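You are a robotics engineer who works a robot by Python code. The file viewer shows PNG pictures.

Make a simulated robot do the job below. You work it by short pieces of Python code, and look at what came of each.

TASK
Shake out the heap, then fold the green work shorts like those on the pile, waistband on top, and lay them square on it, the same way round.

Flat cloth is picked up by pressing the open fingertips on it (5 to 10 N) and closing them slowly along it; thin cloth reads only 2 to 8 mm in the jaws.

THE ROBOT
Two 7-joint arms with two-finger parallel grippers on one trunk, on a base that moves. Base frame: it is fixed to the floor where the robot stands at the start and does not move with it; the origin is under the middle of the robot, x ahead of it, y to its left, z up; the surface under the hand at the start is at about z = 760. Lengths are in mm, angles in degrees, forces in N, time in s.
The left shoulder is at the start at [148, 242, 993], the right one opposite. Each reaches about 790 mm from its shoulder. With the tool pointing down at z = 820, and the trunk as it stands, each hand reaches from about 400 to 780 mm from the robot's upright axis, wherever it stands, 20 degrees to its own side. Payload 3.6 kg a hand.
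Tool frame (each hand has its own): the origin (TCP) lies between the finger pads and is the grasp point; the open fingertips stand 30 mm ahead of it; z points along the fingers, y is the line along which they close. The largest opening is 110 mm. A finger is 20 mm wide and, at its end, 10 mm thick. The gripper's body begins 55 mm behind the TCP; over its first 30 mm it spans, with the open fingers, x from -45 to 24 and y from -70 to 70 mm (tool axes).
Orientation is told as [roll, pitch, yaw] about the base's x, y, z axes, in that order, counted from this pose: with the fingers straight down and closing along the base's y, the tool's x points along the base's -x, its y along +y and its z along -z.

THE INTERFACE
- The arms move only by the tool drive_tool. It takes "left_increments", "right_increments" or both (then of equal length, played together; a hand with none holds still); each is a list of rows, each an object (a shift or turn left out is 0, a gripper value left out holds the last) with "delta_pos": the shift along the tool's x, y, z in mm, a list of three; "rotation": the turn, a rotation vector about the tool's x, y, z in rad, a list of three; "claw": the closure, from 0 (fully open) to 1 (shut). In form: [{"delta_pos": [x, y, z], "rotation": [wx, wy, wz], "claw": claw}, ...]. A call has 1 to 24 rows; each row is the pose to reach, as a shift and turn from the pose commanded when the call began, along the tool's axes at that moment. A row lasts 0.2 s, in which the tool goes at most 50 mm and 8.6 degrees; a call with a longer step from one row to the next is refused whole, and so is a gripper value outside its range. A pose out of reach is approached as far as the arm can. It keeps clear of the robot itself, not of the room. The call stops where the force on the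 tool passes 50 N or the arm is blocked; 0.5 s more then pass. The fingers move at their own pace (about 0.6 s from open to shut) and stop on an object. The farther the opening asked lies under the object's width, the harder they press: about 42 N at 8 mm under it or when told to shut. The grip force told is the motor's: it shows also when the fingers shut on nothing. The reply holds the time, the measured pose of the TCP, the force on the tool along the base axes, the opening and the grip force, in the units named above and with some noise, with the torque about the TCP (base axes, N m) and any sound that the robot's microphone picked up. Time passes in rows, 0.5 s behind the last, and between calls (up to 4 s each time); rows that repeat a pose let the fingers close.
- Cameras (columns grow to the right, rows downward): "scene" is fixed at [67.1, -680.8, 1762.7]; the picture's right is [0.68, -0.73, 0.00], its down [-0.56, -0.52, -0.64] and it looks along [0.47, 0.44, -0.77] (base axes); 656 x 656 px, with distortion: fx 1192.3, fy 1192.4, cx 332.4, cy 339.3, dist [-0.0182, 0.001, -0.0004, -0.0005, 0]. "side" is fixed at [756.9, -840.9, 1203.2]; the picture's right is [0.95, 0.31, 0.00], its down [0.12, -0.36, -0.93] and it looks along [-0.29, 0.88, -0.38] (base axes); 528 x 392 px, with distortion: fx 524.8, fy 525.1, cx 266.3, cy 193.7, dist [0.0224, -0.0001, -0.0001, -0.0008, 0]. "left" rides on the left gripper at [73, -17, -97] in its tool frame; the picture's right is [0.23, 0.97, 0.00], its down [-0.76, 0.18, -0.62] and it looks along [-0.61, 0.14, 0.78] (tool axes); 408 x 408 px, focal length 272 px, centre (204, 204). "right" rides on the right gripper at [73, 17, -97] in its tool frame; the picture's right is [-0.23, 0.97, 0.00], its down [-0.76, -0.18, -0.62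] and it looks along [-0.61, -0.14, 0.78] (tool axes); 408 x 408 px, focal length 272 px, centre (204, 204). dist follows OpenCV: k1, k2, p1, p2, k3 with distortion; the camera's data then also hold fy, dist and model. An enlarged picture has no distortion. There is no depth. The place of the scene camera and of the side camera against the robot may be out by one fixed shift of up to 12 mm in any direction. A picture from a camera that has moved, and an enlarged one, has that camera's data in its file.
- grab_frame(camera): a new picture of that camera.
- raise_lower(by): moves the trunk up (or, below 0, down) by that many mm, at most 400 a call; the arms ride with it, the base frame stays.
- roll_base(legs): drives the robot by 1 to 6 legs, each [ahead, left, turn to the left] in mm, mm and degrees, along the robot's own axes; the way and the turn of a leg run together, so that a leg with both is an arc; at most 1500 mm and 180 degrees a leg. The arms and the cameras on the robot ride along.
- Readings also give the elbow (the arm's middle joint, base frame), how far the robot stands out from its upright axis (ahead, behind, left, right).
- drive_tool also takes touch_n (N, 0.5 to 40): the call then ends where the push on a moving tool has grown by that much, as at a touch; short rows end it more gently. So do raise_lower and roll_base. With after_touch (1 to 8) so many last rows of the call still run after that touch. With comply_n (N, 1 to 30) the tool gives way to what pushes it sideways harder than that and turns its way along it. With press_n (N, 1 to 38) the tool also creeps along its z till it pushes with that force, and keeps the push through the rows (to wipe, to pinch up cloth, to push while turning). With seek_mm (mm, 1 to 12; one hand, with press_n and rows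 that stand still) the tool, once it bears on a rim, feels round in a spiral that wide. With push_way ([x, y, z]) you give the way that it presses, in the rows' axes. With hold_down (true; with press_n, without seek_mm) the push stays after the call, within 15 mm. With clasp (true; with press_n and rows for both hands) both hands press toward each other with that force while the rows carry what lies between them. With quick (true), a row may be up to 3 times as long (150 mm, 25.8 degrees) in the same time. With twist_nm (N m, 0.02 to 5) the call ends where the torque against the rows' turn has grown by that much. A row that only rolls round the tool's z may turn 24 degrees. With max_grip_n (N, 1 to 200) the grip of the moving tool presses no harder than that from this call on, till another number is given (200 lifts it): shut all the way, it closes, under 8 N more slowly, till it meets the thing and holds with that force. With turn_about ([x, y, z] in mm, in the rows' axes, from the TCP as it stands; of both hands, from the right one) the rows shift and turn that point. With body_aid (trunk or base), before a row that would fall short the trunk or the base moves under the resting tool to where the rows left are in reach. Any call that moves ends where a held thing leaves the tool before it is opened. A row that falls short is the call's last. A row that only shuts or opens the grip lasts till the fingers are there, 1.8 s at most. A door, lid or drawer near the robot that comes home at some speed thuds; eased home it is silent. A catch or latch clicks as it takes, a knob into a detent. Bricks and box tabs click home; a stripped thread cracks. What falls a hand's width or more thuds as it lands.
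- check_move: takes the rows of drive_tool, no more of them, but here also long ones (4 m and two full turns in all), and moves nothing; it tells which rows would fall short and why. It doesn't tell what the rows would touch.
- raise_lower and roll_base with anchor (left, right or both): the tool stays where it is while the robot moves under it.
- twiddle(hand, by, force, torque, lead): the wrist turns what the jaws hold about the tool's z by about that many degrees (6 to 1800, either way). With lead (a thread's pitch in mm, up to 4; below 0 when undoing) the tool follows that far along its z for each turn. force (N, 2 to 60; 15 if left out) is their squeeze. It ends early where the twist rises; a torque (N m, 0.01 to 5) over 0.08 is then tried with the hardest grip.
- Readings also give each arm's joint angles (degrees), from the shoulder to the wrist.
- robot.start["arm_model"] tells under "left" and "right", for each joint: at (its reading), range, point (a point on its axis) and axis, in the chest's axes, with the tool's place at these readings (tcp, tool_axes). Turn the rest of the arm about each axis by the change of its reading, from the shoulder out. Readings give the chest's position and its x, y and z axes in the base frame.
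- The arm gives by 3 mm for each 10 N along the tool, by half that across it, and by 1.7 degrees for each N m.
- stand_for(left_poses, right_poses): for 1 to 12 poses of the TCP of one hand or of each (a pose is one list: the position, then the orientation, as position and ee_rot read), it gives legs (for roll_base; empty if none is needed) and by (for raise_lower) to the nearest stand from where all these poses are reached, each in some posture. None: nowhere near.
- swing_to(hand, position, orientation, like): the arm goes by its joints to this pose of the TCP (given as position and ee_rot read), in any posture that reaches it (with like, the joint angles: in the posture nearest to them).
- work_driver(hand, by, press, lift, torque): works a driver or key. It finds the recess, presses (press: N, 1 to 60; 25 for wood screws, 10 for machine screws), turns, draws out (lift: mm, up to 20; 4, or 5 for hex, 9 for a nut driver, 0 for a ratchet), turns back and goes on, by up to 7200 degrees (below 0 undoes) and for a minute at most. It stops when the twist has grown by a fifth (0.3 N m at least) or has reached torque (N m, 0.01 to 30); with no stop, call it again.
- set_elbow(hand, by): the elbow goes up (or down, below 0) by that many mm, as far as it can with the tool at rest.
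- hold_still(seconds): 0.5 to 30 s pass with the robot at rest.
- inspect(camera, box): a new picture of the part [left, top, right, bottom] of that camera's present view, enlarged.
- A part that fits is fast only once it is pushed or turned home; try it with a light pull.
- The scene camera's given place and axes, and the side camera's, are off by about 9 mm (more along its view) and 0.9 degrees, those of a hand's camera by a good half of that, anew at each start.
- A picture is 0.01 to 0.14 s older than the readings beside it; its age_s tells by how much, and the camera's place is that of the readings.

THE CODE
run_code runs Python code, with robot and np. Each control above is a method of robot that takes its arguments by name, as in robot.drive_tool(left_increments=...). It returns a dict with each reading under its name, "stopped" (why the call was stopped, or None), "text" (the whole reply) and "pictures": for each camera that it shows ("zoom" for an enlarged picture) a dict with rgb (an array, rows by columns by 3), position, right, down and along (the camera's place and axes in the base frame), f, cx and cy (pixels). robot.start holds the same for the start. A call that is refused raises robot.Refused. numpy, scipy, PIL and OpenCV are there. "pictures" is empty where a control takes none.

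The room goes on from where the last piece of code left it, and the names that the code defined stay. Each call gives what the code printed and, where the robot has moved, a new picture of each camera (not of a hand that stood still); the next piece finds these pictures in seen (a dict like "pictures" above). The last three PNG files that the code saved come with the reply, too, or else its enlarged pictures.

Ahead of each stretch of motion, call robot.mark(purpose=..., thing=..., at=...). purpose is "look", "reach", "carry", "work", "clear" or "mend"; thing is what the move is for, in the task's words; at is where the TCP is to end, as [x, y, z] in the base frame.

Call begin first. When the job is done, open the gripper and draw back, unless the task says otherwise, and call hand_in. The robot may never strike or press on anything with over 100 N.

Request:
begin()

```text
The code runs in /workdir/runs/start0.
time_s: 0.0
left_position: [350.0, -12.7, 997.9]
left_ee_rot: [-0.2, 0.1, 0.3]
left_ft_force: [0.0, 0.0, 0.0]
left_torque: [0.0, 0.0, 0.0]
left_width: 110.2
left_grip_force: 0.1
left_joint angles: [156.5, 11.6, -91.3, 113.6, 163.7, -96.5, 127.2]
left_elbow: [366.9, 276.0, 1215.1]
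right_position: [412.7, -392.7, 1012.0]
right_ee_rot: [0.2, 0.4, 0.2]
right_ft_force: [0.0, 0.0, 0.0]
right_torque: [0.0, 0.0, 0.0]
right_width: 110.2
right_grip_force: 0.0
right_joint angles: [122.8, -23.9, 60.0, 115.5, -3.3, 154.9, 13.0]
right_elbow: [433.9, -138.1, 1067.8]
trunk travel left (down, up): [-114.0, 649.0]
robot x, y, heading: [2.3, 1.6, 0.3]
stands out: [500.0, 280.0, 330.0, 460.0]
chest position: [130.3, -0.1, 1000.0]
chest axes: [[0.9328, 0.0, -0.3605], [0.0, 1.0, 0.0001], [0.3605, -0.0001, 0.9328]]
at 0 s; pictures: scene, right, left, side
```

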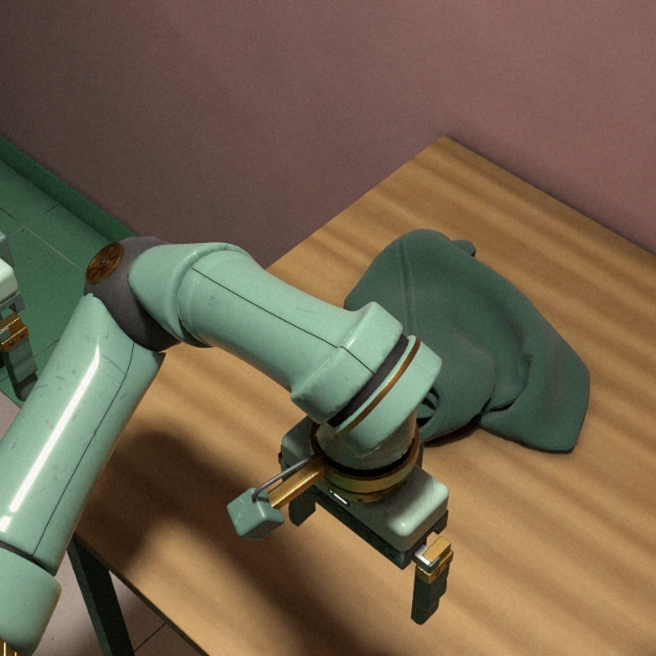

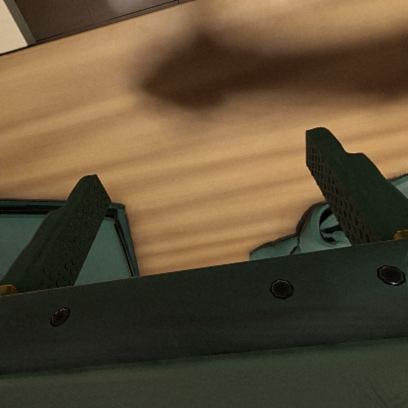

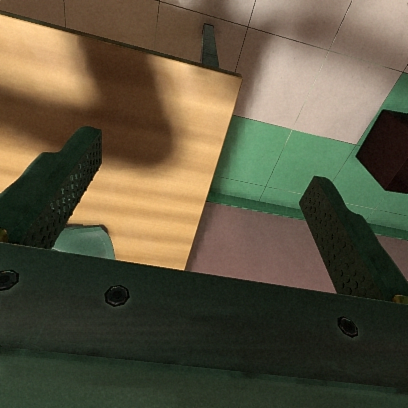

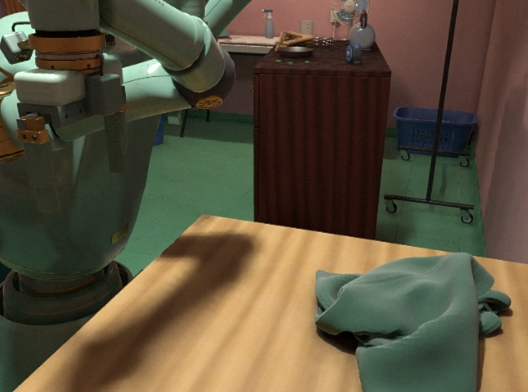

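```python
import numpy as np, cv2
from PIL import Image
S=robot.start
print(S.keys())
for k,v in S['pictures'].items():
    print(k,{a:(b if a!='rgb' else b.shape) for a,b in v.items()})
print(S['arm_model'])
def ray(p,u,v):
    fx=p['f']; fy=p.get('fy',fx)
    if p.get('dist') is not None:
        K=np.array([[fx,0,p['cx']],[0,fy,p['cy']],[0,0,1.]])
        x,y=cv2.undistortPoints(np.array([[[u,v]]],float),K,np.array(p['dist'],float))[0,0]
    else:
        x,y=(u-p['cx'])/fx,(v-p['cy'])/fy
    d=x*np.array(p['right'])+y*np.array(p['down'])+np.array(p['along'])
    return np.array(p['position'],float),d/np.linalg.norm(d)
def onz(p,u,v,z=760):
    o,d=ray(p,u,v); return o+d*(z-o[2])/d[2]
def proj(p,P):
    P=np.atleast_2d(np.array(P,float))-np.array(p['position'])
    X=P@np.array(p['right']);Y=P@np.array(p['down']);Z=P@np.array(p['along'])
    x=X/Z;y=Y/Z
    if p.get('dist') is not None:
        k1,k2,p1,p2,k3=p['dist']; r2=x*x+y*y
        f=1+k1*r2+k2*r2*r2+k3*r2**3
        x,y=x*f+2*p1*x*y+p2*(r2+2*x*x), y*f+p1*(r2+2*y*y)+2*p2*x*y
    return np.stack([x*p['f']+p['cx'],y*p.get('fy',p['f'])+p['cy']],1)
P=S['pictures']
for uv in [(444,136),(75,533),(656,258),(210,656),(420,230),(590,375),(572,452),(345,305),(475,248),(425,440)]:
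    print('scene',uv,onz(P['scene'],*uv).round())
for uv in [(204,215),(528,262),(15,392),(317,272),(470,255),(510,300)]:
    print('side',uv,onz(P['side'],*uv).round())
for uv in [(0,55),(190,0),(0,200),(125,205),(140,275),(250,255),(320,205)]:
    print('right',uv,onz(P['right'],*uv).round())
for uv in [(240,76),(0,15),(186,270),(105,225)]:
    print('left',uv,onz(P['left'],*uv).round())
a=robot.inspect(camera='scene',box=[320,200,620,500])
b=robot.inspect(camera='side',box=[290,220,528,392])
c=robot.inspect(camera='right',box=[0,160,160,320])
```

```text
dict_keys(['stopped', 'text', 'time_s', 'left_position', 'left_ee_rot', 'left_ft_force', 'left_torque', 'left_width', 'left_grip_force', 'left_joint angles', 'left_elbow', 'right_position', 'right_ee_rot', 'right_ft_force', 'right_torque', 'right_width', 'right_grip_force', 'right_joint angles', 'right_elbow', 'trunk travel left (down, up)', 'robot x, y, heading', 'stands out', 'chest position', 'chest axes', 'pictures', 'arm_model'])
scene {'position': array([  67.1, -680.8, 1762.7]), 'right': array([ 0.6786, -0.7345,  0.    ]), 'down': array([-0.563 , -0.5202, -0.6422]), 'along': array([ 0.4717,  0.4358, -0.7666]), 'f': 1192.3, 'cx': 332.4, 'cy': 339.3, 'fy': 1192.4, 'dist': array([-0.0182,  0.001 , -0.0004, -0.0005,  0.    ]), 'model': 'radial', 'age_s': 0.12, 'rgb': (656, 656, 3)}
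right {'position': array([ 341. , -377. , 1110.2]), 'right': array([0.2219, 0.975 , 0.0025]), 'down': array([ 0.7673, -0.1763,  0.6166]), 'along': array([ 0.6016, -0.1349, -0.7873]), 'f': 272.4, 'cx': 204.0, 'cy': 204.0, 'age_s': 0.104, 'rgb': (408, 408, 3)}
left {'position': array([ 277.2,  -29. , 1094.5]), 'right': array([-0.2329,  0.9725, -0.0023]), 'down': array([0.7621, 0.184 , 0.6207]), 'along': array([ 0.6041,  0.1428, -0.784 ]), 'f': 272.4, 'cx': 204.0, 'cy': 204.0, 'age_s': 0.094, 'rgb': (408, 408, 3)}
side {'position': array([ 756.9, -840.9, 1203.2]), 'right': array([0.9503, 0.3113, 0.    ]), 'down': array([ 0.1169, -0.3568, -0.9268]), 'along': array([-0.2885,  0.8808, -0.3755]), 'f': 524.8, 'cx': 266.3, 'cy': 193.7, 'fy': 525.1, 'dist': array([ 0.0224, -0.0001, -0.0001, -0.0008,  0.    ]), 'model': 'radial', 'age_s': 0.103, 'rgb': (392, 528, 3)}
{'left': {'at': [156.54, 11.57, -91.27, 113.58, 163.74, -96.46, 127.16], 'range': [[-66.0, 170.0], [-23.0, 147.0], [-147.0, 147.0], [2.0, 144.0], [-164.0, 164.0], [-164.0, 164.0], [-172.0, 172.0]], 'point': [[19.2, 173.7, 0.1], [19.2, 241.8, 0.1], [55.7, 260.6, 84.2], [143.6, 275.8, 285.6], [149.3, 179.6, 293.4], [136.8, -11.9, 254.4], [156.5, -12.1, 203.1]], 'axis': [[0.0, -1.0, 0.0001], [-0.9176, 0.0, 0.3975], [-0.3894, -0.2006, -0.8989], [0.9156, 0.0217, -0.4015], [0.0641, 0.9779, 0.199], [-0.8253, 0.5215, 0.2165], [-0.3593, 0.0031, 0.9332]], 'slides': [False, False, False, False, False, False, False], 'tcp': [205.0, -12.5, 77.1], 'tool_axes': [[-0.9332, -0.0044, -0.3592], [-0.003, 1.0, -0.0045], [0.3593, -0.0031, -0.9332]]}, 'right': {'at': [122.84, -23.93, 60.02, 115.48, -3.32, 154.86, 13.02], 'range': [[-66.0, 170.0], [-23.0, 147.0], [-147.0, 147.0], [2.0, 144.0], [-164.0, 164.0], [-164.0, 164.0], [-172.0, 172.0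]], 'point': [[19.2, -173.6, 0.1], [19.2, -241.6, 0.1], [91.1, -203.7, 46.5], [259.4, -138.2, 172.7], [251.5, -219.4, 224.5], [191.0, -393.5, 290.6], [210.5, -393.3, 239.2]], 'axis': [[0.0, -1.0, 0.0001], [0.5428, -0.0001, -0.8398], [0.7676, 0.4057, 0.4961], [0.6404, -0.4568, -0.6174], [-0.3088, -0.8892, 0.3376], [0.364, -0.8409, -0.4005], [0.3545, 0.004, -0.9351]], 'slides': [False, False, False, False, False, False, False], 'tcp': [258.3, -392.8, 113.0], 'tool_axes': [[-0.935, -0.0039, -0.3545], [-0.0051, 1.0, 0.0023], [0.3545, 0.004, -0.9351]]}}
scene (444, 136) [1031.   15.  760.]
scene (75, 533) [336. -94. 760.]
scene (656, 258) [1031. -304.  760.]
scene (210, 656) [ 337. -282.  760.]
scene (420, 230) [879. -72. 760.]
scene (590, 375) [ 835. -347.  760.]
scene (572, 452) [ 740. -391.  760.]
scene (345, 305) [731. -87. 760.]
scene (475, 248) [ 900. -139.  760.]
scene (425, 440) [ 650. -272.  760.]
side (204, 215) [331.  49. 760.]
side (528, 262) [934.  44. 760.]
side (15, 392) [ 330. -473.  760.]
side (317, 272) [ 602. -101.  760.]
side (470, 255) [842.  39. 760.]
side (510, 300) [894. -90. 760.]
right (0, 55) [ 346. -616.  760.]
right (190, 0) [ 345. -392.  760.]
right (0, 200) [ 527. -755.  760.]
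right (125, 205) [ 582. -563.  760.]
right (140, 275) [ 759. -606.  760.]
right (250, 255) [ 749. -379.  760.]
right (320, 205) [ 653. -252.  760.]
left (240, 76) [344.  28. 760.]
left (0, 15) [ 346. -226.  760.]
left (186, 270) [702.  36. 760.]
left (105, 225) [ 617. -118.  760.]
at 0 s; pictures: 002_zoom.png, 003_zoom.png, 004_zoom.png
```

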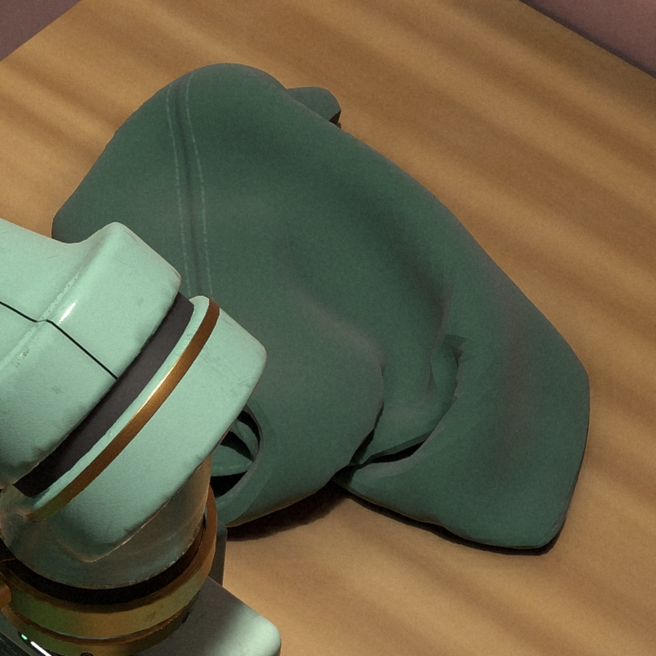

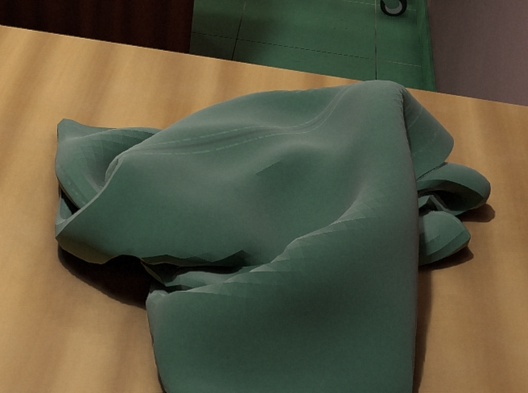

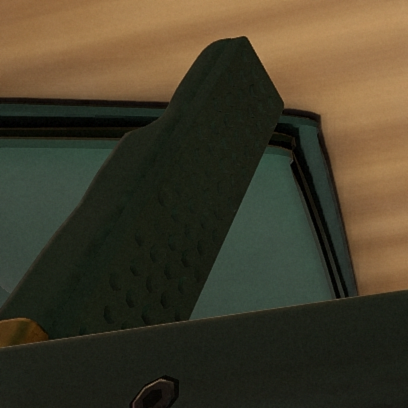

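```python
from scipy.spatial.transform import Rotation as Rot, Slerp
R0=np.diag([-1.,1.,-1.])
def Rof(rpy): return Rot.from_euler('xyz',rpy,degrees=True).as_matrix()@R0
def rpyof(R): return Rot.from_matrix(R@R0.T).as_euler('xyz',degrees=True)
last=dict(S)
CMD={h:(np.array(S[h+'_position'],float),Rof(S[h+'_ee_rot'])) for h in('left','right')}
def sync(r,hands=('left','right')):
    for h in hands:
        if h+'_position' in r: CMD[h]=(np.array(r[h+'_position'],float),Rof(r[h+'_ee_rot']))
def brief(r):
    last.update(r)
    print('t',r.get('time_s'),'stopped',r.get('stopped'))
    for h in('left','right'):
        if h+'_position' in r:
            print(' ',h,r[h+'_position'],r[h+'_ee_rot'],'F',r[h+'_ft_force'],'w',r[h+'_width'],'g',r[h+'_grip_force'],'q',r[h+'_joint angles'],'el',r[h+'_elbow'])
    extra=[l for l in r['text'].split('\n') if not l.startswith(('left_','right_','time_s','chest axes'))]
    print(' ',' | '.join(extra))
def torows(h,poses):
    p0,Rc=CMD[h]; rows=[]
    for p,R,c in poses:
        row={'delta_pos':[float(x) for x in Rc.T@(np.array(p)-p0)],'rotation':[float(x) for x in Rot.from_matrix(Rc.T@R).as_rotvec()]}
        if c is not None: row['claw']=float(np.clip(c,0,1))
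        rows.append(row)
    return rows
def play(L=None,R=None,check=False,**kw):
    a={}
    if L is not None: a['left_increments']=torows('left',L)
    if R is not None: a['right_increments']=torows('right',R)
    if check:
        r=robot.check_move(**a); print(r['text']); return r
    r=robot.drive_tool(**a,**kw)
    for h,T in(('left',L),('right',R)):
        if T is not None:
            if r['stopped'] is None and 'press_n' not in kw and np.linalg.norm(np.array(r[h+'_position'])-T[-1][0])<6: CMD[h]=(np.array(T[-1][0],float),T[-1][1])
            else: sync(r,(h,))
    brief(r); return r
def ease(n,a=0.25):
    t=np.linspace(0,1,401); v=np.minimum(1,np.minimum(t,1-t)/a+0.15); s=np.concatenate([[0],np.cumsum((v[1:]+v[:-1])/2)]); s/=s[-1]
    return np.interp(np.arange(1,n+1)/n,t,s)
def path(h,way,n,claw=None,smooth=True,start=None,a=0.25):
    # way: list of (pos, R or rpy or None); flowing path through the points
    from scipy.interpolate import PchipInterpolator
    p0,Rc=start if start is not None else CMD[h]
    ps=[np.array(p0,float)];Rs=[Rc]
    for p,R in way:
        ps.append(np.array(p,float))
        Rs.append(Rs[-1] if R is None else (Rof(R) if np.array(R).shape==(3,) else np.array(R)))
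    d=[max(np.linalg.norm(ps[i+1]-ps[i])/50,np.degrees(Rot.from_matrix(Rs[i].T@Rs[i+1]).magnitude())/8.6,1e-3) for i in range(len(ps)-1)]
    u=np.concatenate([[0],np.cumsum(d)]);u/=u[-1]
    s=np.clip(ease(n,a),0,1)
    P_=PchipInterpolator(u,np.array(ps))(s) if smooth and len(ps)>2 else np.stack([np.interp(s,u,np.array(ps)[:,k]) for k in range(3)],1)
    RR=Slerp(u,Rot.from_matrix(np.array(Rs)))(s).as_matrix()
    cl=[None]*n if claw is None else ([claw]*n if np.isscalar(claw) else list(np.interp(s,np.linspace(0,1,len(claw)),claw)))
    return [(P_[i],RR[i],cl[i]) for i in range(n)]
def steps(h,T):
    p,R=CMD[h];m=0;a=0
    for q,Q,c in T:
        m=max(m,np.linalg.norm(q-p));a=max(a,np.degrees(Rot.from_matrix(R.T@Q).magnitude()));p,R=q,Q
    return round(m,1),round(a,1)
def ortho(p,x0,x1,y0,y1,z=760,s=1.5):
    # top view: up = +x, left = +y
    xs=np.arange(x1,x0,-1/s);ys=np.arange(y1,y0,-1/s)
    X,Y=np.meshgrid(xs,ys,indexing='ij')
    W=np.stack([X.ravel(),Y.ravel(),np.full(X.size,z)],1)
    uv=proj(p,W).reshape(X.shape+(2,)).astype(np.float32)
    return cv2.remap(np.ascontiguousarray(p['rgb']),uv[...,0],uv[...,1],cv2.INTER_CUBIC)
def grid(im,x0,x1,y0,y1,s=1.5,step=50):
    im=im.copy();ov=im.copy()
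    for x in range(int(np.ceil(x0/step)*step),int(x1)+1,step):
        r=int((x1-x)*s);cv2.line(ov,(0,r),(im.shape[1],r),(255,255,255),1)
    for y in range(int(np.ceil(y0/step)*step),int(y1)+1,step):
        c=int((y1-y)*s);cv2.line(ov,(c,0),(c,im.shape[0]),(255,255,255),1)
    im=cv2.addWeighted(im,0.8,ov,0.2,0)
    for x in range(int(np.ceil(x0/step)*step),int(x1)+1,step):
        cv2.putText(im,str(x),(2,int((x1-x)*s)-2),0,0.4,(255,255,0),1)
    for y in range(int(np.ceil(y0/step)*step),int(y1)+1,step):
        cv2.putText(im,str(y),(int((y1-y)*s)+2,12),0,0.4,(255,255,0),1)
    return im
def gam(im,g=0.6): return (255*(im/255.)**g).astype(np.uint8)
def save(n,im): Image.fromarray(im).save(n+'.png')
def big(im,k=2): return cv2.resize(im,None,fx=k,fy=k,interpolation=cv2.INTER_CUBIC)
def tri(*obs):
    A=np.zeros((3,3));b=np.zeros(3);rs=[]
    for p,u,v in obs:
        o,d=ray(p,u,v);M=np.eye(3)-np.outer(d,d);A+=M;b+=M@o;rs.append((o,M))
    X=np.linalg.solve(A,b)
    return X.round(1),[round(float(np.linalg.norm(M@(X-o))),1) for o,M in rs]
save('a',big(gam(P['right']['rgb'])));save('b',big(gam(P['left']['rgb'])));save('c',big(gam(P['side']['rgb'])))
```

```text
at 0 s; pictures: a.png, b.png, c.png
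```

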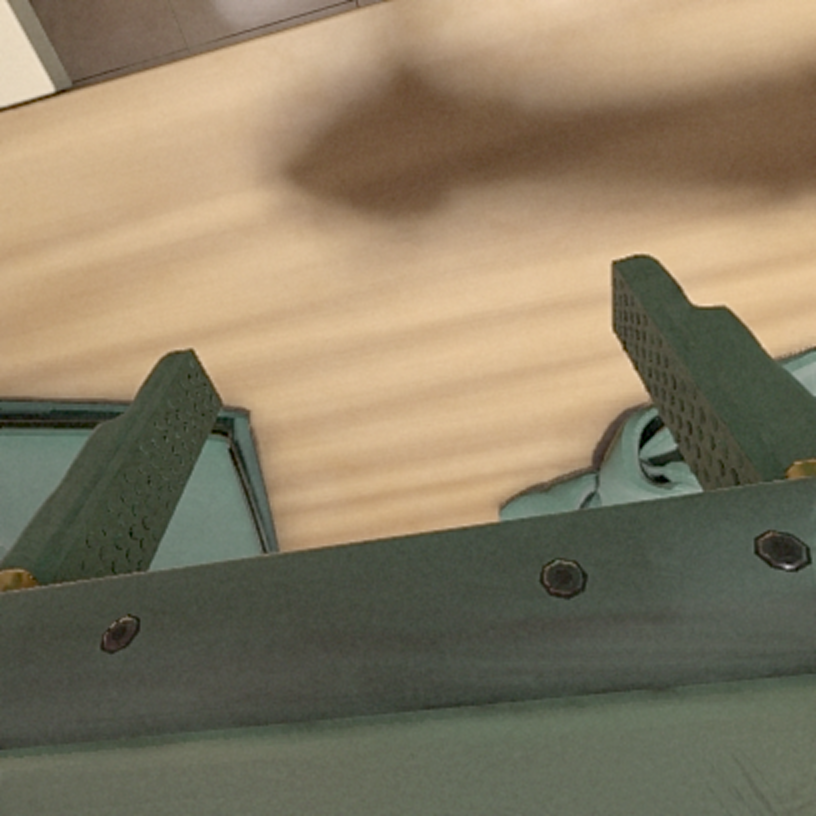

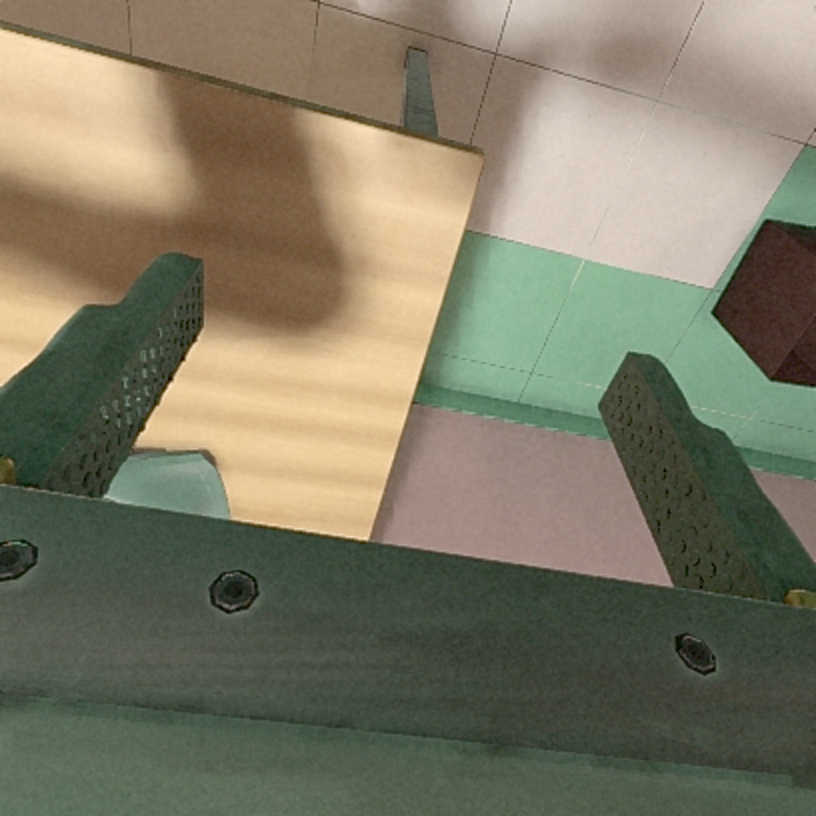

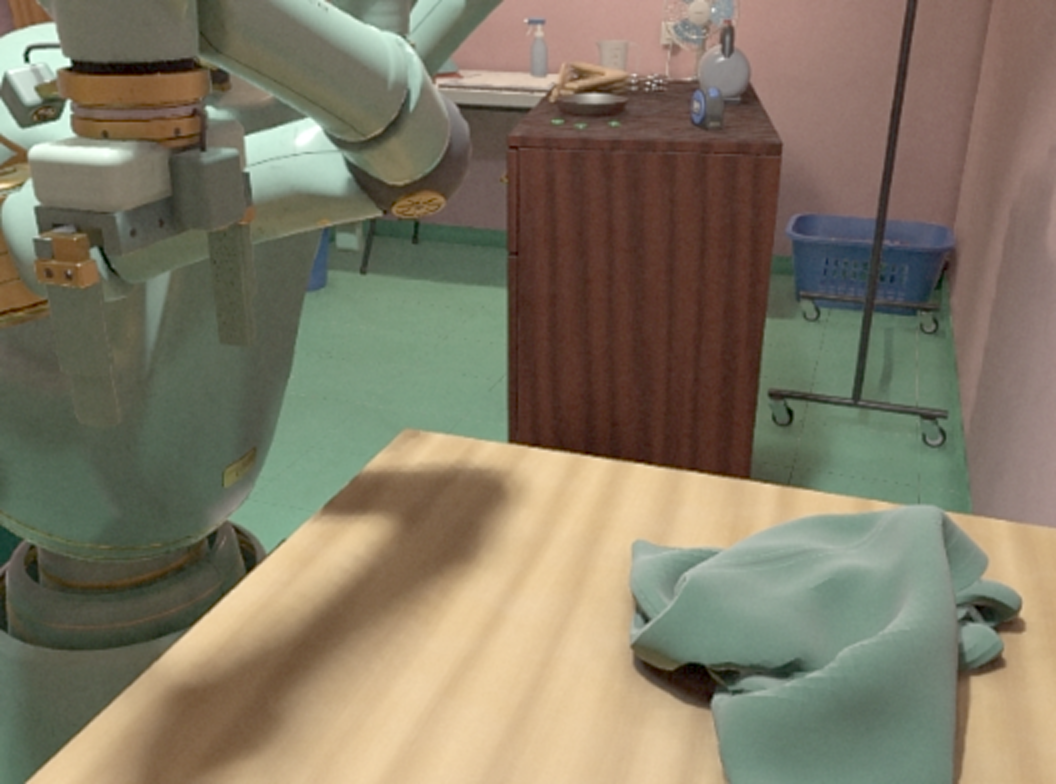

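```python
AM=S['arm_model']
def fk(h,q,chest=None,full=False):
    m=AM[h];c=last if chest is None else chest
    Rr=np.eye(3);t=np.zeros(3);pts=[]
    for i in range(7):
        a=np.array(m['axis'][i]);a=a/np.linalg.norm(a);p=np.array(m['point'][i])
        pts.append(Rr@p+t)
        Ri=Rot.from_rotvec(a*np.radians(q[i]-m['at'][i])).as_matrix()
        t=Rr@(p-Ri@p)+t;Rr=Rr@Ri
    C=np.array(c['chest axes']).T;cp=np.array(c['chest position'])
    p=C@(Rr@np.array(m['tcp'])+t)+cp;R=C@Rr@np.array(m['tool_axes']).T
    return (p,R,[C@x+cp for x in pts]) if full else (p,R)
for h in('left','right'):
    p,R,pts=fk(h,S[h+'_joint angles'],full=True);print(p.round(1),rpyof(R).round(1),np.round(pts))
from scipy.optimize import least_squares
def ik(h,p,R,q0,chest=None,w=0.02):
    rg=np.array(AM[h]['range']);q0=np.array(q0,float)
    def f(q):
        a,B=fk(h,q,chest)
        return np.concatenate([a-p,Rot.from_matrix(R.T@B).as_rotvec()*300,w*(q-q0)])
    s=least_squares(f,np.clip(q0,rg[:,0]+1,rg[:,1]-1),bounds=(rg[:,0],rg[:,1]))
    return s.x,np.linalg.norm(s.fun[:6])
T=path('right',[([450,-650,1180],[0,0,0])],9)
print(steps('right',T));play(R=T,check=True)
c=robot.inspect(camera='right',box=[0,0,100,100])
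```

```text
[349.6 -12.3 997.8] [-0.1  0.1  0.3] [[ 148.  174.  993.]
 [ 148.  242.  993.]
 [ 213.  261. 1058.]
 [ 367.  276. 1214.]
 [ 376.  180. 1220.]
 [ 350.  -12. 1188.]
 [ 350.  -12. 1133.]]
[ 412.  -393.  1012.1] [0.2 0.3 0.2] [[ 148. -174.  993.]
 [ 148. -242.  993.]
 [ 232. -204. 1010.]
 [ 435. -138. 1067.]
 [ 446. -220. 1119.]
 [ 413. -394. 1202.]
 [ 413. -394. 1147.]]
(np.float64(42.0), np.float64(0.1))
right hand would fall short: row 8, 9 (row 8: joint 6 at its end (1 is at the shoulder); short by 19.0 mm and 0.0 degrees; the last pose is in reach with the trunk moved by 100.0 mm; with body_aid the robot looks for a place from which the rows are in reach)
at 0 s; pictures: scene, side, 006_zoom.png
```

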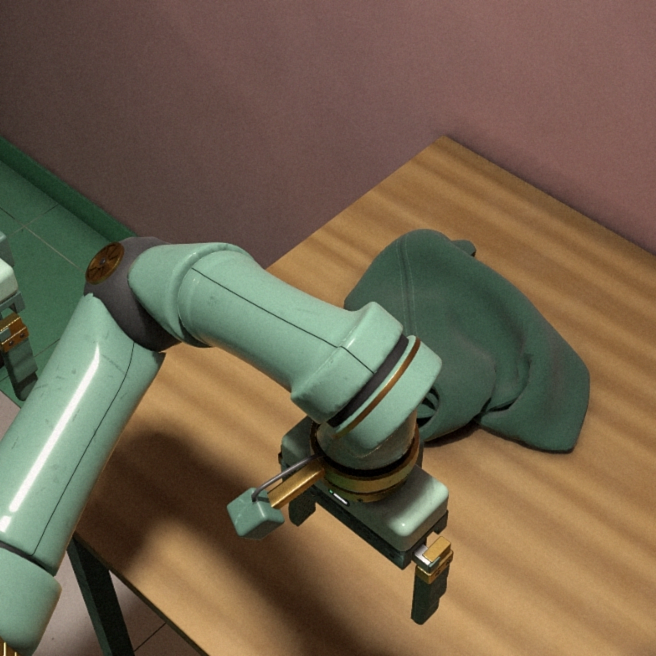

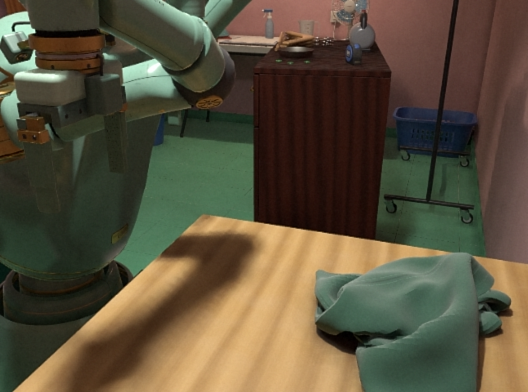

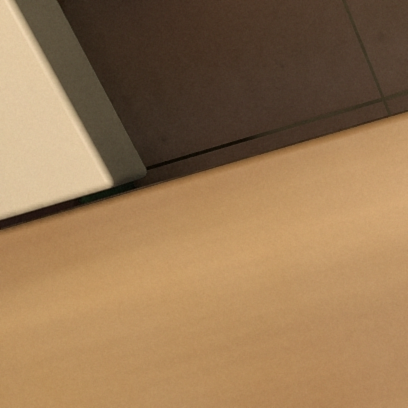

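```python
tgt=[440,-660,1130]
T=path('right',[(tgt,[0,0,0])],8)
print(steps('right',T));r=play(R=T,check=True)
if 'short' not in r['text'] or 'no row' in r['text'].lower():
    robot.mark(purpose='look',thing='the pile',at=tgt)
    r=play(R=T)
```

```text
(np.float64(44.8), np.float64(0.1))
right hand would fall short: row 8 (row 8: joint 6 at its end (1 is at the shoulder); short by 3.0 mm and 0.0 degrees; the last pose is in reach with the trunk moved by 50.0 mm; with body_aid the robot looks for a place from which the rows are in reach)
at 0 s; pictures: scene, side
```

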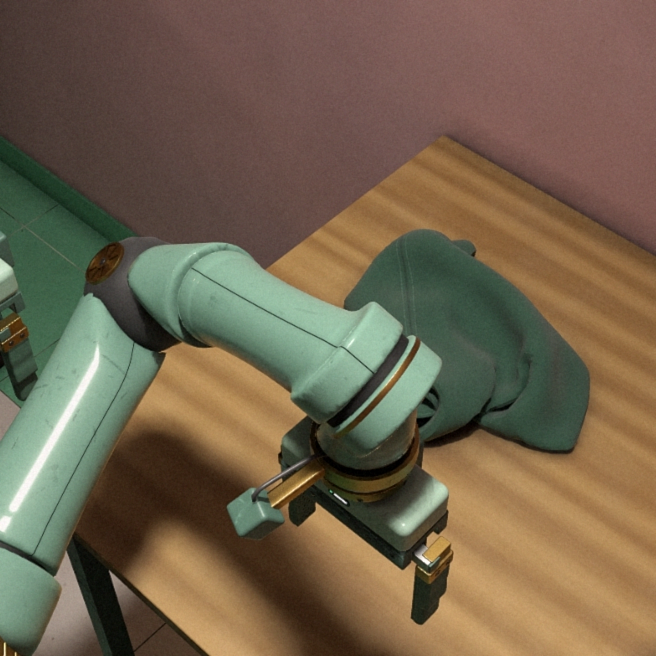

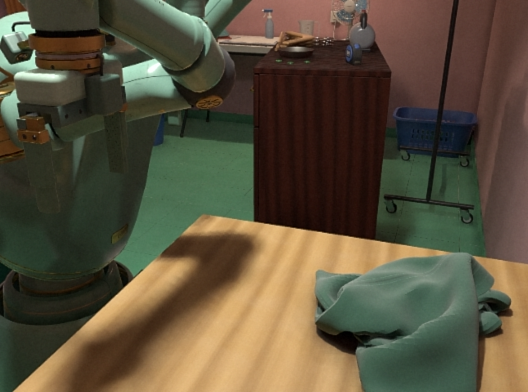

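```python
tgt=[490,-660,1095]
T=path('right',[(tgt,[0,0,0])],8)
print(steps('right',T));r=play(R=T,check=True)
if 'would fall short' not in r['text']:
    robot.mark(purpose='look',thing='the pile',at=tgt)
    r=play(R=T)
```

```text
(np.float64(44.3), np.float64(0.1))
right hand would fall short: row 8 (row 8: the arm is stretched; short by 12.0 mm and 0.0 degrees; the last pose is in reach with the trunk moved by 50.0 mm; with body_aid the robot looks for a place from which the rows are in reach)
at 0 s; pictures: scene, side
```

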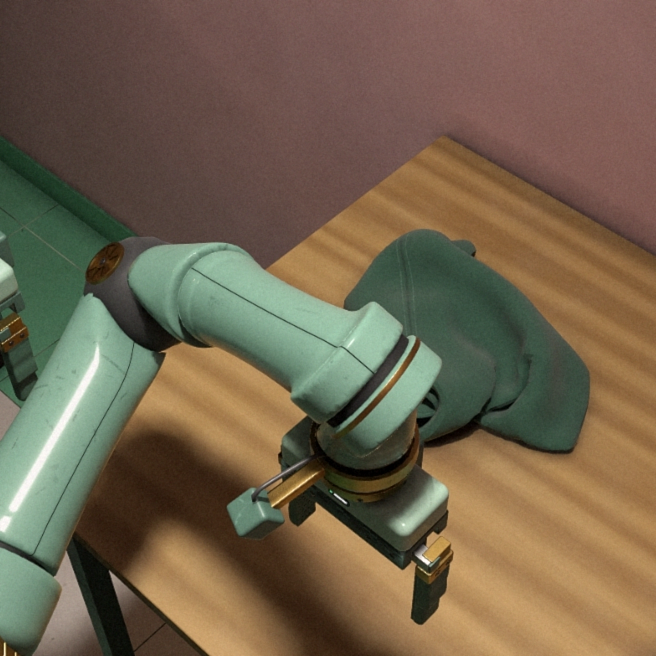

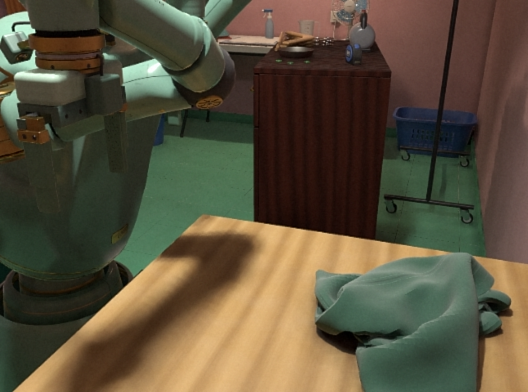

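```python
tgt=[465,-625,1100]
T=path('right',[(tgt,[0,-4,-4])],8)
print(steps('right',T));r=play(R=T,check=True)
if 'would fall short' not in r['text']:
    robot.mark(purpose='look',thing='the pile',at=tgt)
    r=play(R=T)
```

```text
(np.float64(38.7), np.float64(0.9))
every row is in reach
t 2.6 stopped None
  left [349.9, -12.7, 997.9] [-0.2, 0.2, 0.3] F [0.0, -0.5, 0.5] w 110.2 g 0.0 q [156.6, 11.6, -91.3, 113.6, 163.9, -96.5, 127.1] el [366.9, 276.0, 1215.1]
  right [464.3, -625.1, 1100.4] [0.1, -4.1, -3.8] F [-0.1, -0.2, -0.2] w 110.2 g 0.0 q [146.3, 20.2, 72.1, 48.7, 10.4, 148.3, 45.9] el [374.7, -375.0, 1163.0]
  right joints allow a turn about the tool's z of: [140.0, -250.0] | trunk travel left (down, up): [-114.0, 649.0] | robot x, y, heading: [2.3, 1.6, 0.3] | stands out: [500.0, 280.0, 330.0, 700.0] | chest position: [130.4, -0.2, 999.6]
at 3 s; pictures: scene, right, side
```

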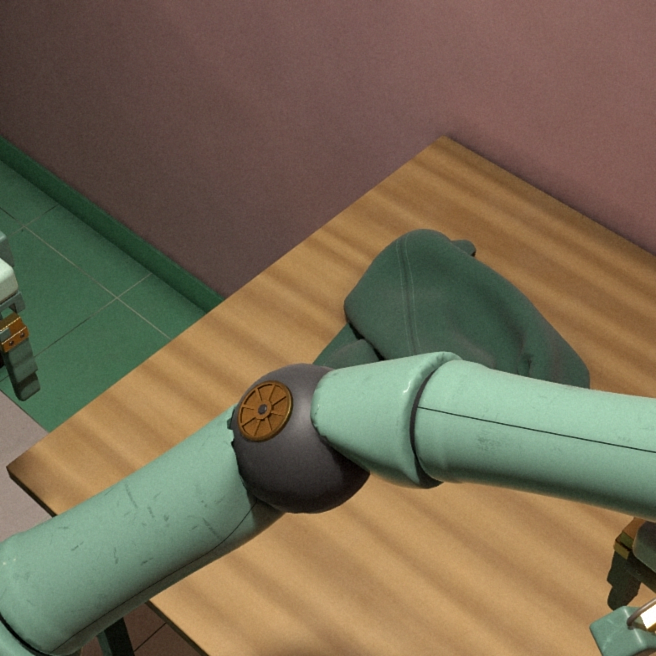

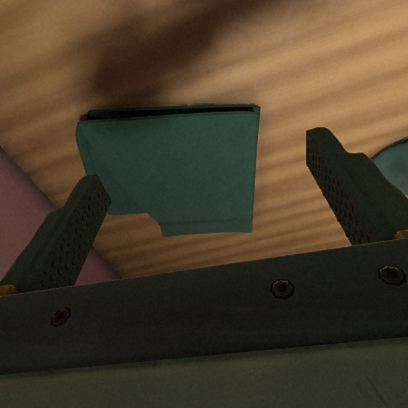

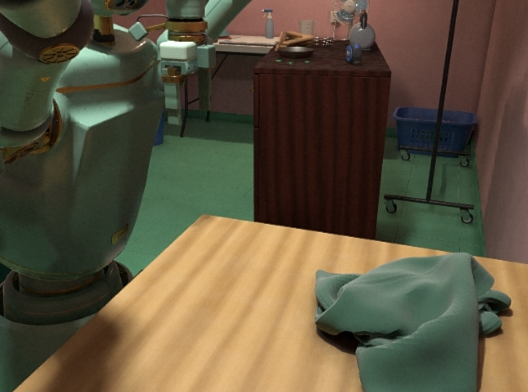

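```python
PR1=seen['right'];PS1=seen['scene']
z=robot.inspect(camera='right',box=[65,70,275,280])['pictures']['zoom'];PZ1=z
save('a',big(gam(z['rgb']),2))
z2=robot.inspect(camera='right',box=[170,85,270,185])['pictures']['zoom']
z3=robot.inspect(camera='right',box=[65,85,165,185])['pictures']['zoom']
z4=robot.inspect(camera='right',box=[170,150,270,250])['pictures']['zoom']
z5=robot.inspect(camera='right',box=[85,150,185,250])['pictures']['zoom']
save('b',gam(np.vstack([np.hstack([z3['rgb'],z2['rgb']]),np.hstack([z5['rgb'],z4['rgb']])])))
o=ortho(z,450,950,-950,-450,z=785);save('c',grid(gam(o),450,950,-950,-450))
```

```text
at 3 s; pictures: a.png, b.png, c.png
```

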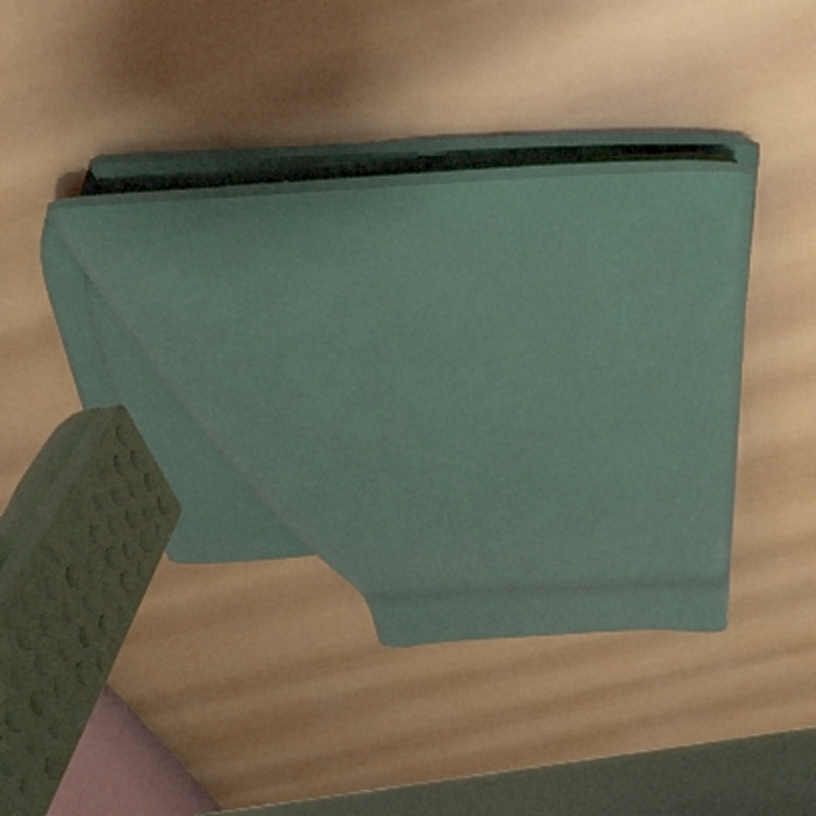

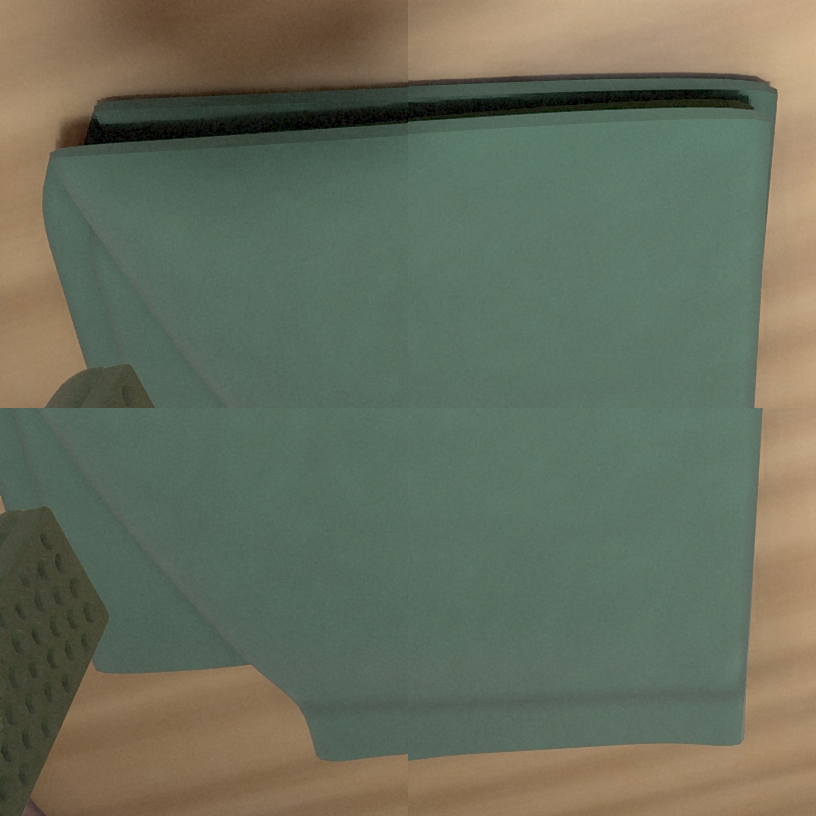

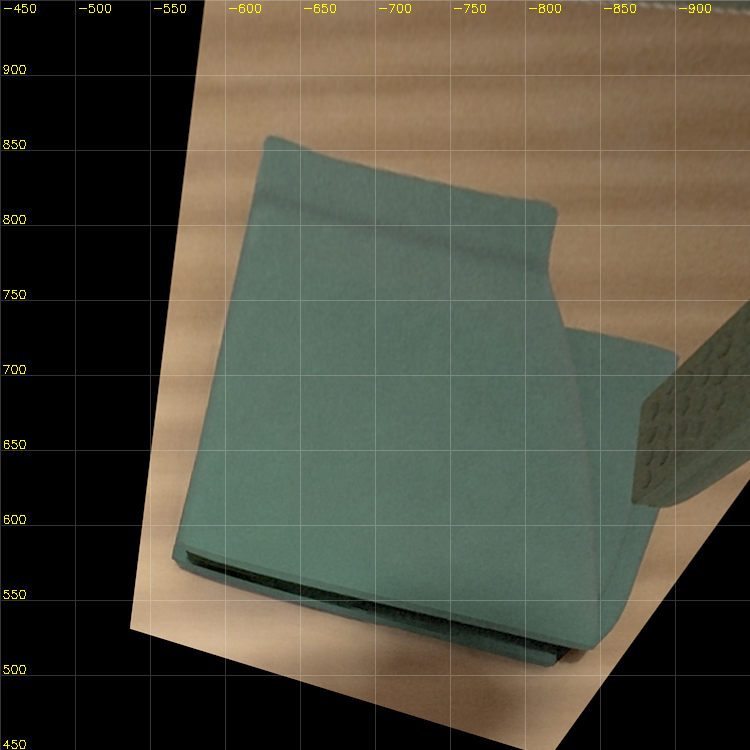

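```python
def zoom(cam,box): return robot.inspect(camera=cam,box=[int(round(b)) for b in box])['pictures']['zoom']
a=zoom('right',[225,90,270,135]);b=zoom('right',[70,95,115,140])
save('a',big(gam(np.hstack([a['rgb'],b['rgb']]),0.45),1.5))
a=zoom('side',[310,250,410,350]);b=zoom('side',[420,245,520,345])
print(a['rgb'].shape)
save('b',gam(np.hstack([a['rgb'],b['rgb']]),0.6))
a=zoom('scene',[300,210,500,410])
save('c',big(gam(a['rgb'],0.6),1.3))
```

```text
(393, 528, 3)
at 3 s; pictures: a.png, b.png, c.png
```

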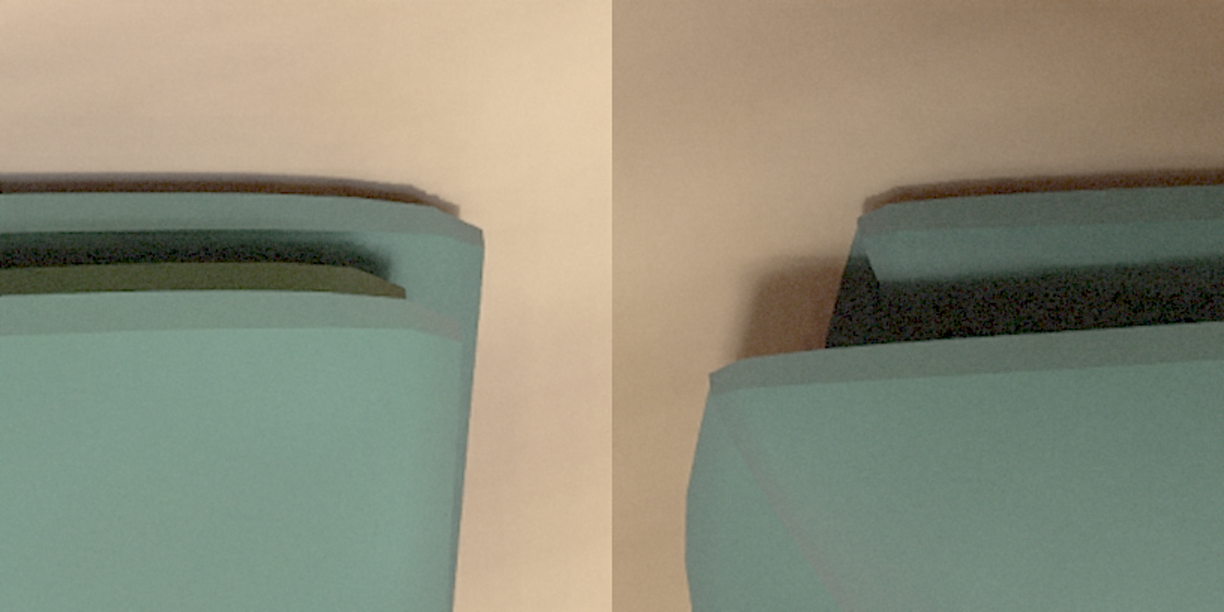

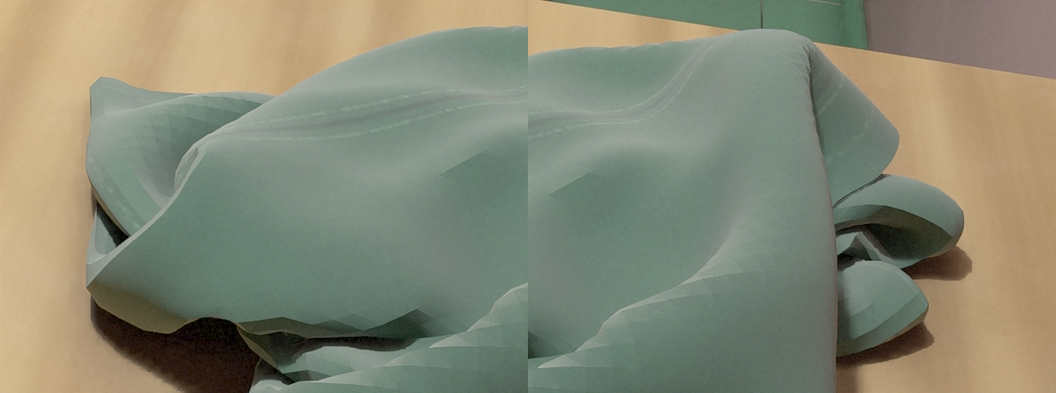

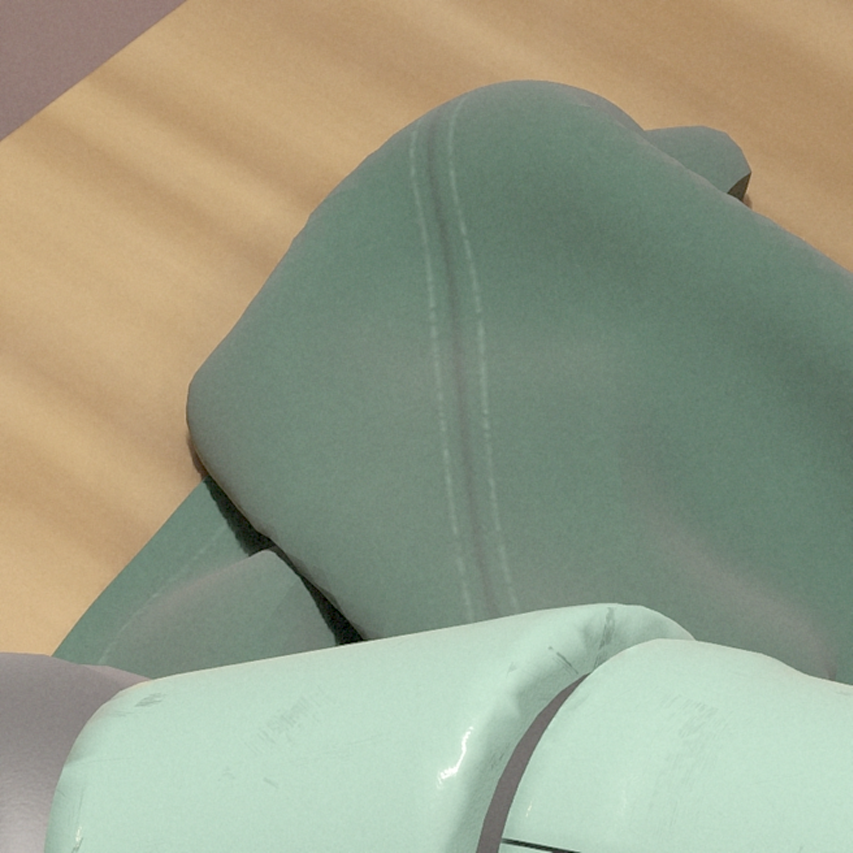

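```python
print('pile top corner',tri((P['right'],114.5,218.8),(PR1,258.8,113.9)))
print('pile bottom corner',tri((P['right'],125.5,205.5),(PR1,260.4,106.9)))
print('leg foot',onz(P['left'],203,24,0).round(),onz(P['left'],213,24,0).round())
print('table corner',tri((PS1,7,467),(P['side'],204,215),(P['left'],241,77)))
print('table corner',tri((PS1,7,467),(P['side'],204,215)))
print('heap bit',tri((PS1,475,250),(P['side'],511,298)))
print('heap top seam',tri((PS1,405,235),(P['side'],455,256)))
for uv in [(0,148),(60,213),(120,278)]: print('table right edge',onz(PR1,*uv).round())
for uv in [(125,277),(200,268)]: print('table',onz(PR1,*uv).round())
print(robot.stand_for(left_poses=[[800,-130,800,0,0,0],[400,-60,790,0,0,0]],right_poses=[[400,-450,790,0,0,0],[800,-450,790,0,0,0]])['text'])
```

```text
pile top corner (array([ 580.4, -569.8,  797.1]), [2.3, 2.3])
pile bottom corner (array([ 586.4, -562.6,  760.5]), [3.4, 3.4])
leg foot [370. -13.   0.] [362.  20.   0.]
table corner (array([341.2,  23.8, 766.2]), [10.3, 5.8, 5.4])
table corner (array([340.9,  15.9, 770.3]), [7.3, 7.3])
heap bit (array([ 878.5, -154.3,  794.6]), [7.8, 7.8])
heap top seam (array([ 807.9, -105.7,  827.4]), [0.4, 0.4])
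table right edge [  527. -1019.   760.]
table right edge [  697. -1020.   760.]
table right edge [  968. -1020.   760.]
table [  968. -1005.   760.]
table [ 992. -790.  760.]
legs: [[225.0, -300.0, 0.0]]
by: 200.0
at 3 s; pictures: scene, side
```

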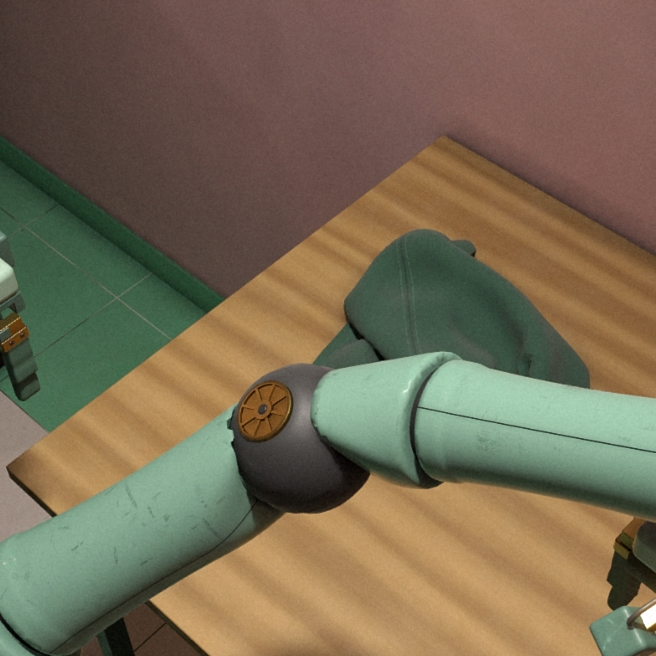

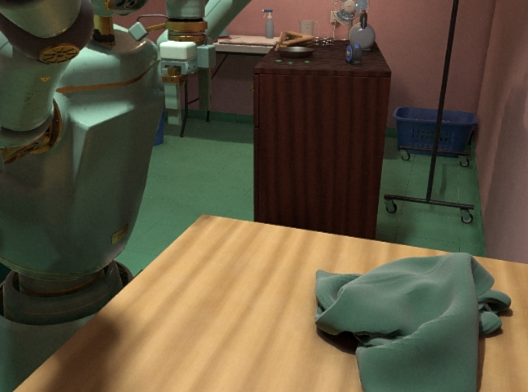

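```python
robot.mark(purpose='reach',thing='the heap (green work shorts)',at=[400,-243,998])
r=robot.roll_base(legs=[[50,-230,0]]);sync(r);brief(r)
```

```text
t 4.7 stopped None
  left [400.6, -245.7, 997.7] [-0.1, 0.2, 0.1] F [0.0, -0.2, 0.3] w 110.2 g 0.0 q [156.6, 11.6, -91.3, 113.6, 163.9, -96.5, 127.1] el [418.0, 43.0, 1215.1]
  right [513.3, -858.4, 1100.0] [0.1, -4.0, -3.9] F [0.0, -0.3, -0.2] w 110.2 g 0.0 q [146.3, 20.2, 72.1, 48.7, 10.4, 148.3, 45.9] el [423.9, -608.1, 1162.9]
  trunk travel left (down, up): [-113.0, 650.0] | robot x, y, heading: [48.8, -230.5, -0.0] | stands out: [500.0, 300.0, 330.0, 700.0] | chest position: [181.0, -232.5, 999.8]
at 5 s; pictures: scene, right, left, side
```

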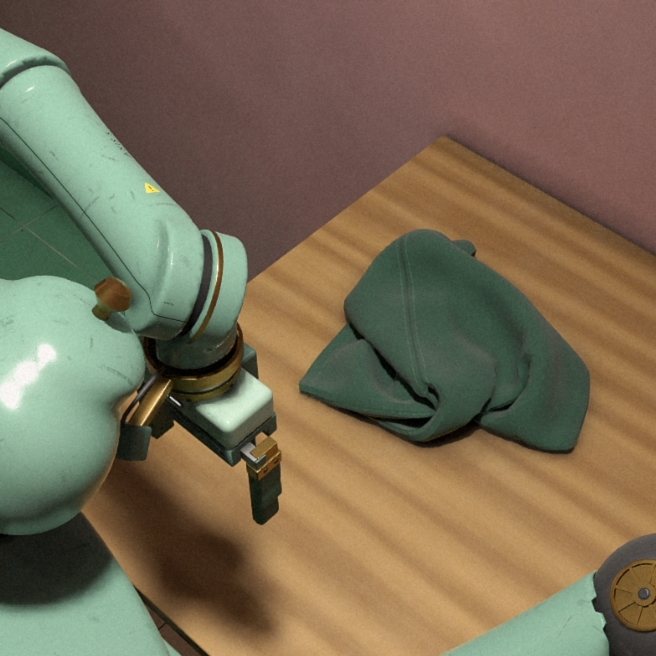

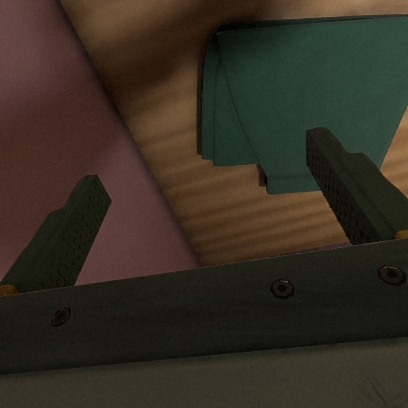

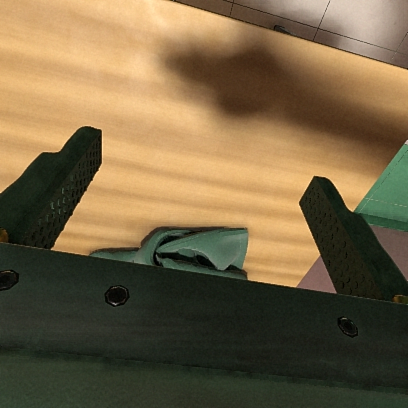

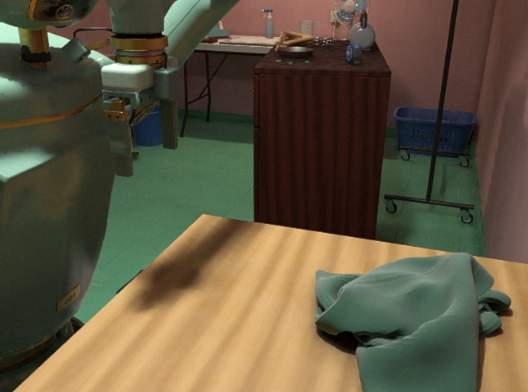

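```python
PR2=seen['right'];PS2=seen['scene']
a=zoom('scene',[290,190,600,500]);save('a',big(gam(a['rgb'],0.6),1.5))
PZ2=zoom('right',[188,0,408,220]);save('b',big(gam(PZ2['rgb'],0.5),2))
a=zoom('left',[135,190,255,310]);save('c',big(gam(a['rgb'],0.5),2))
```

```text
at 5 s; pictures: a.png, b.png, c.png
```

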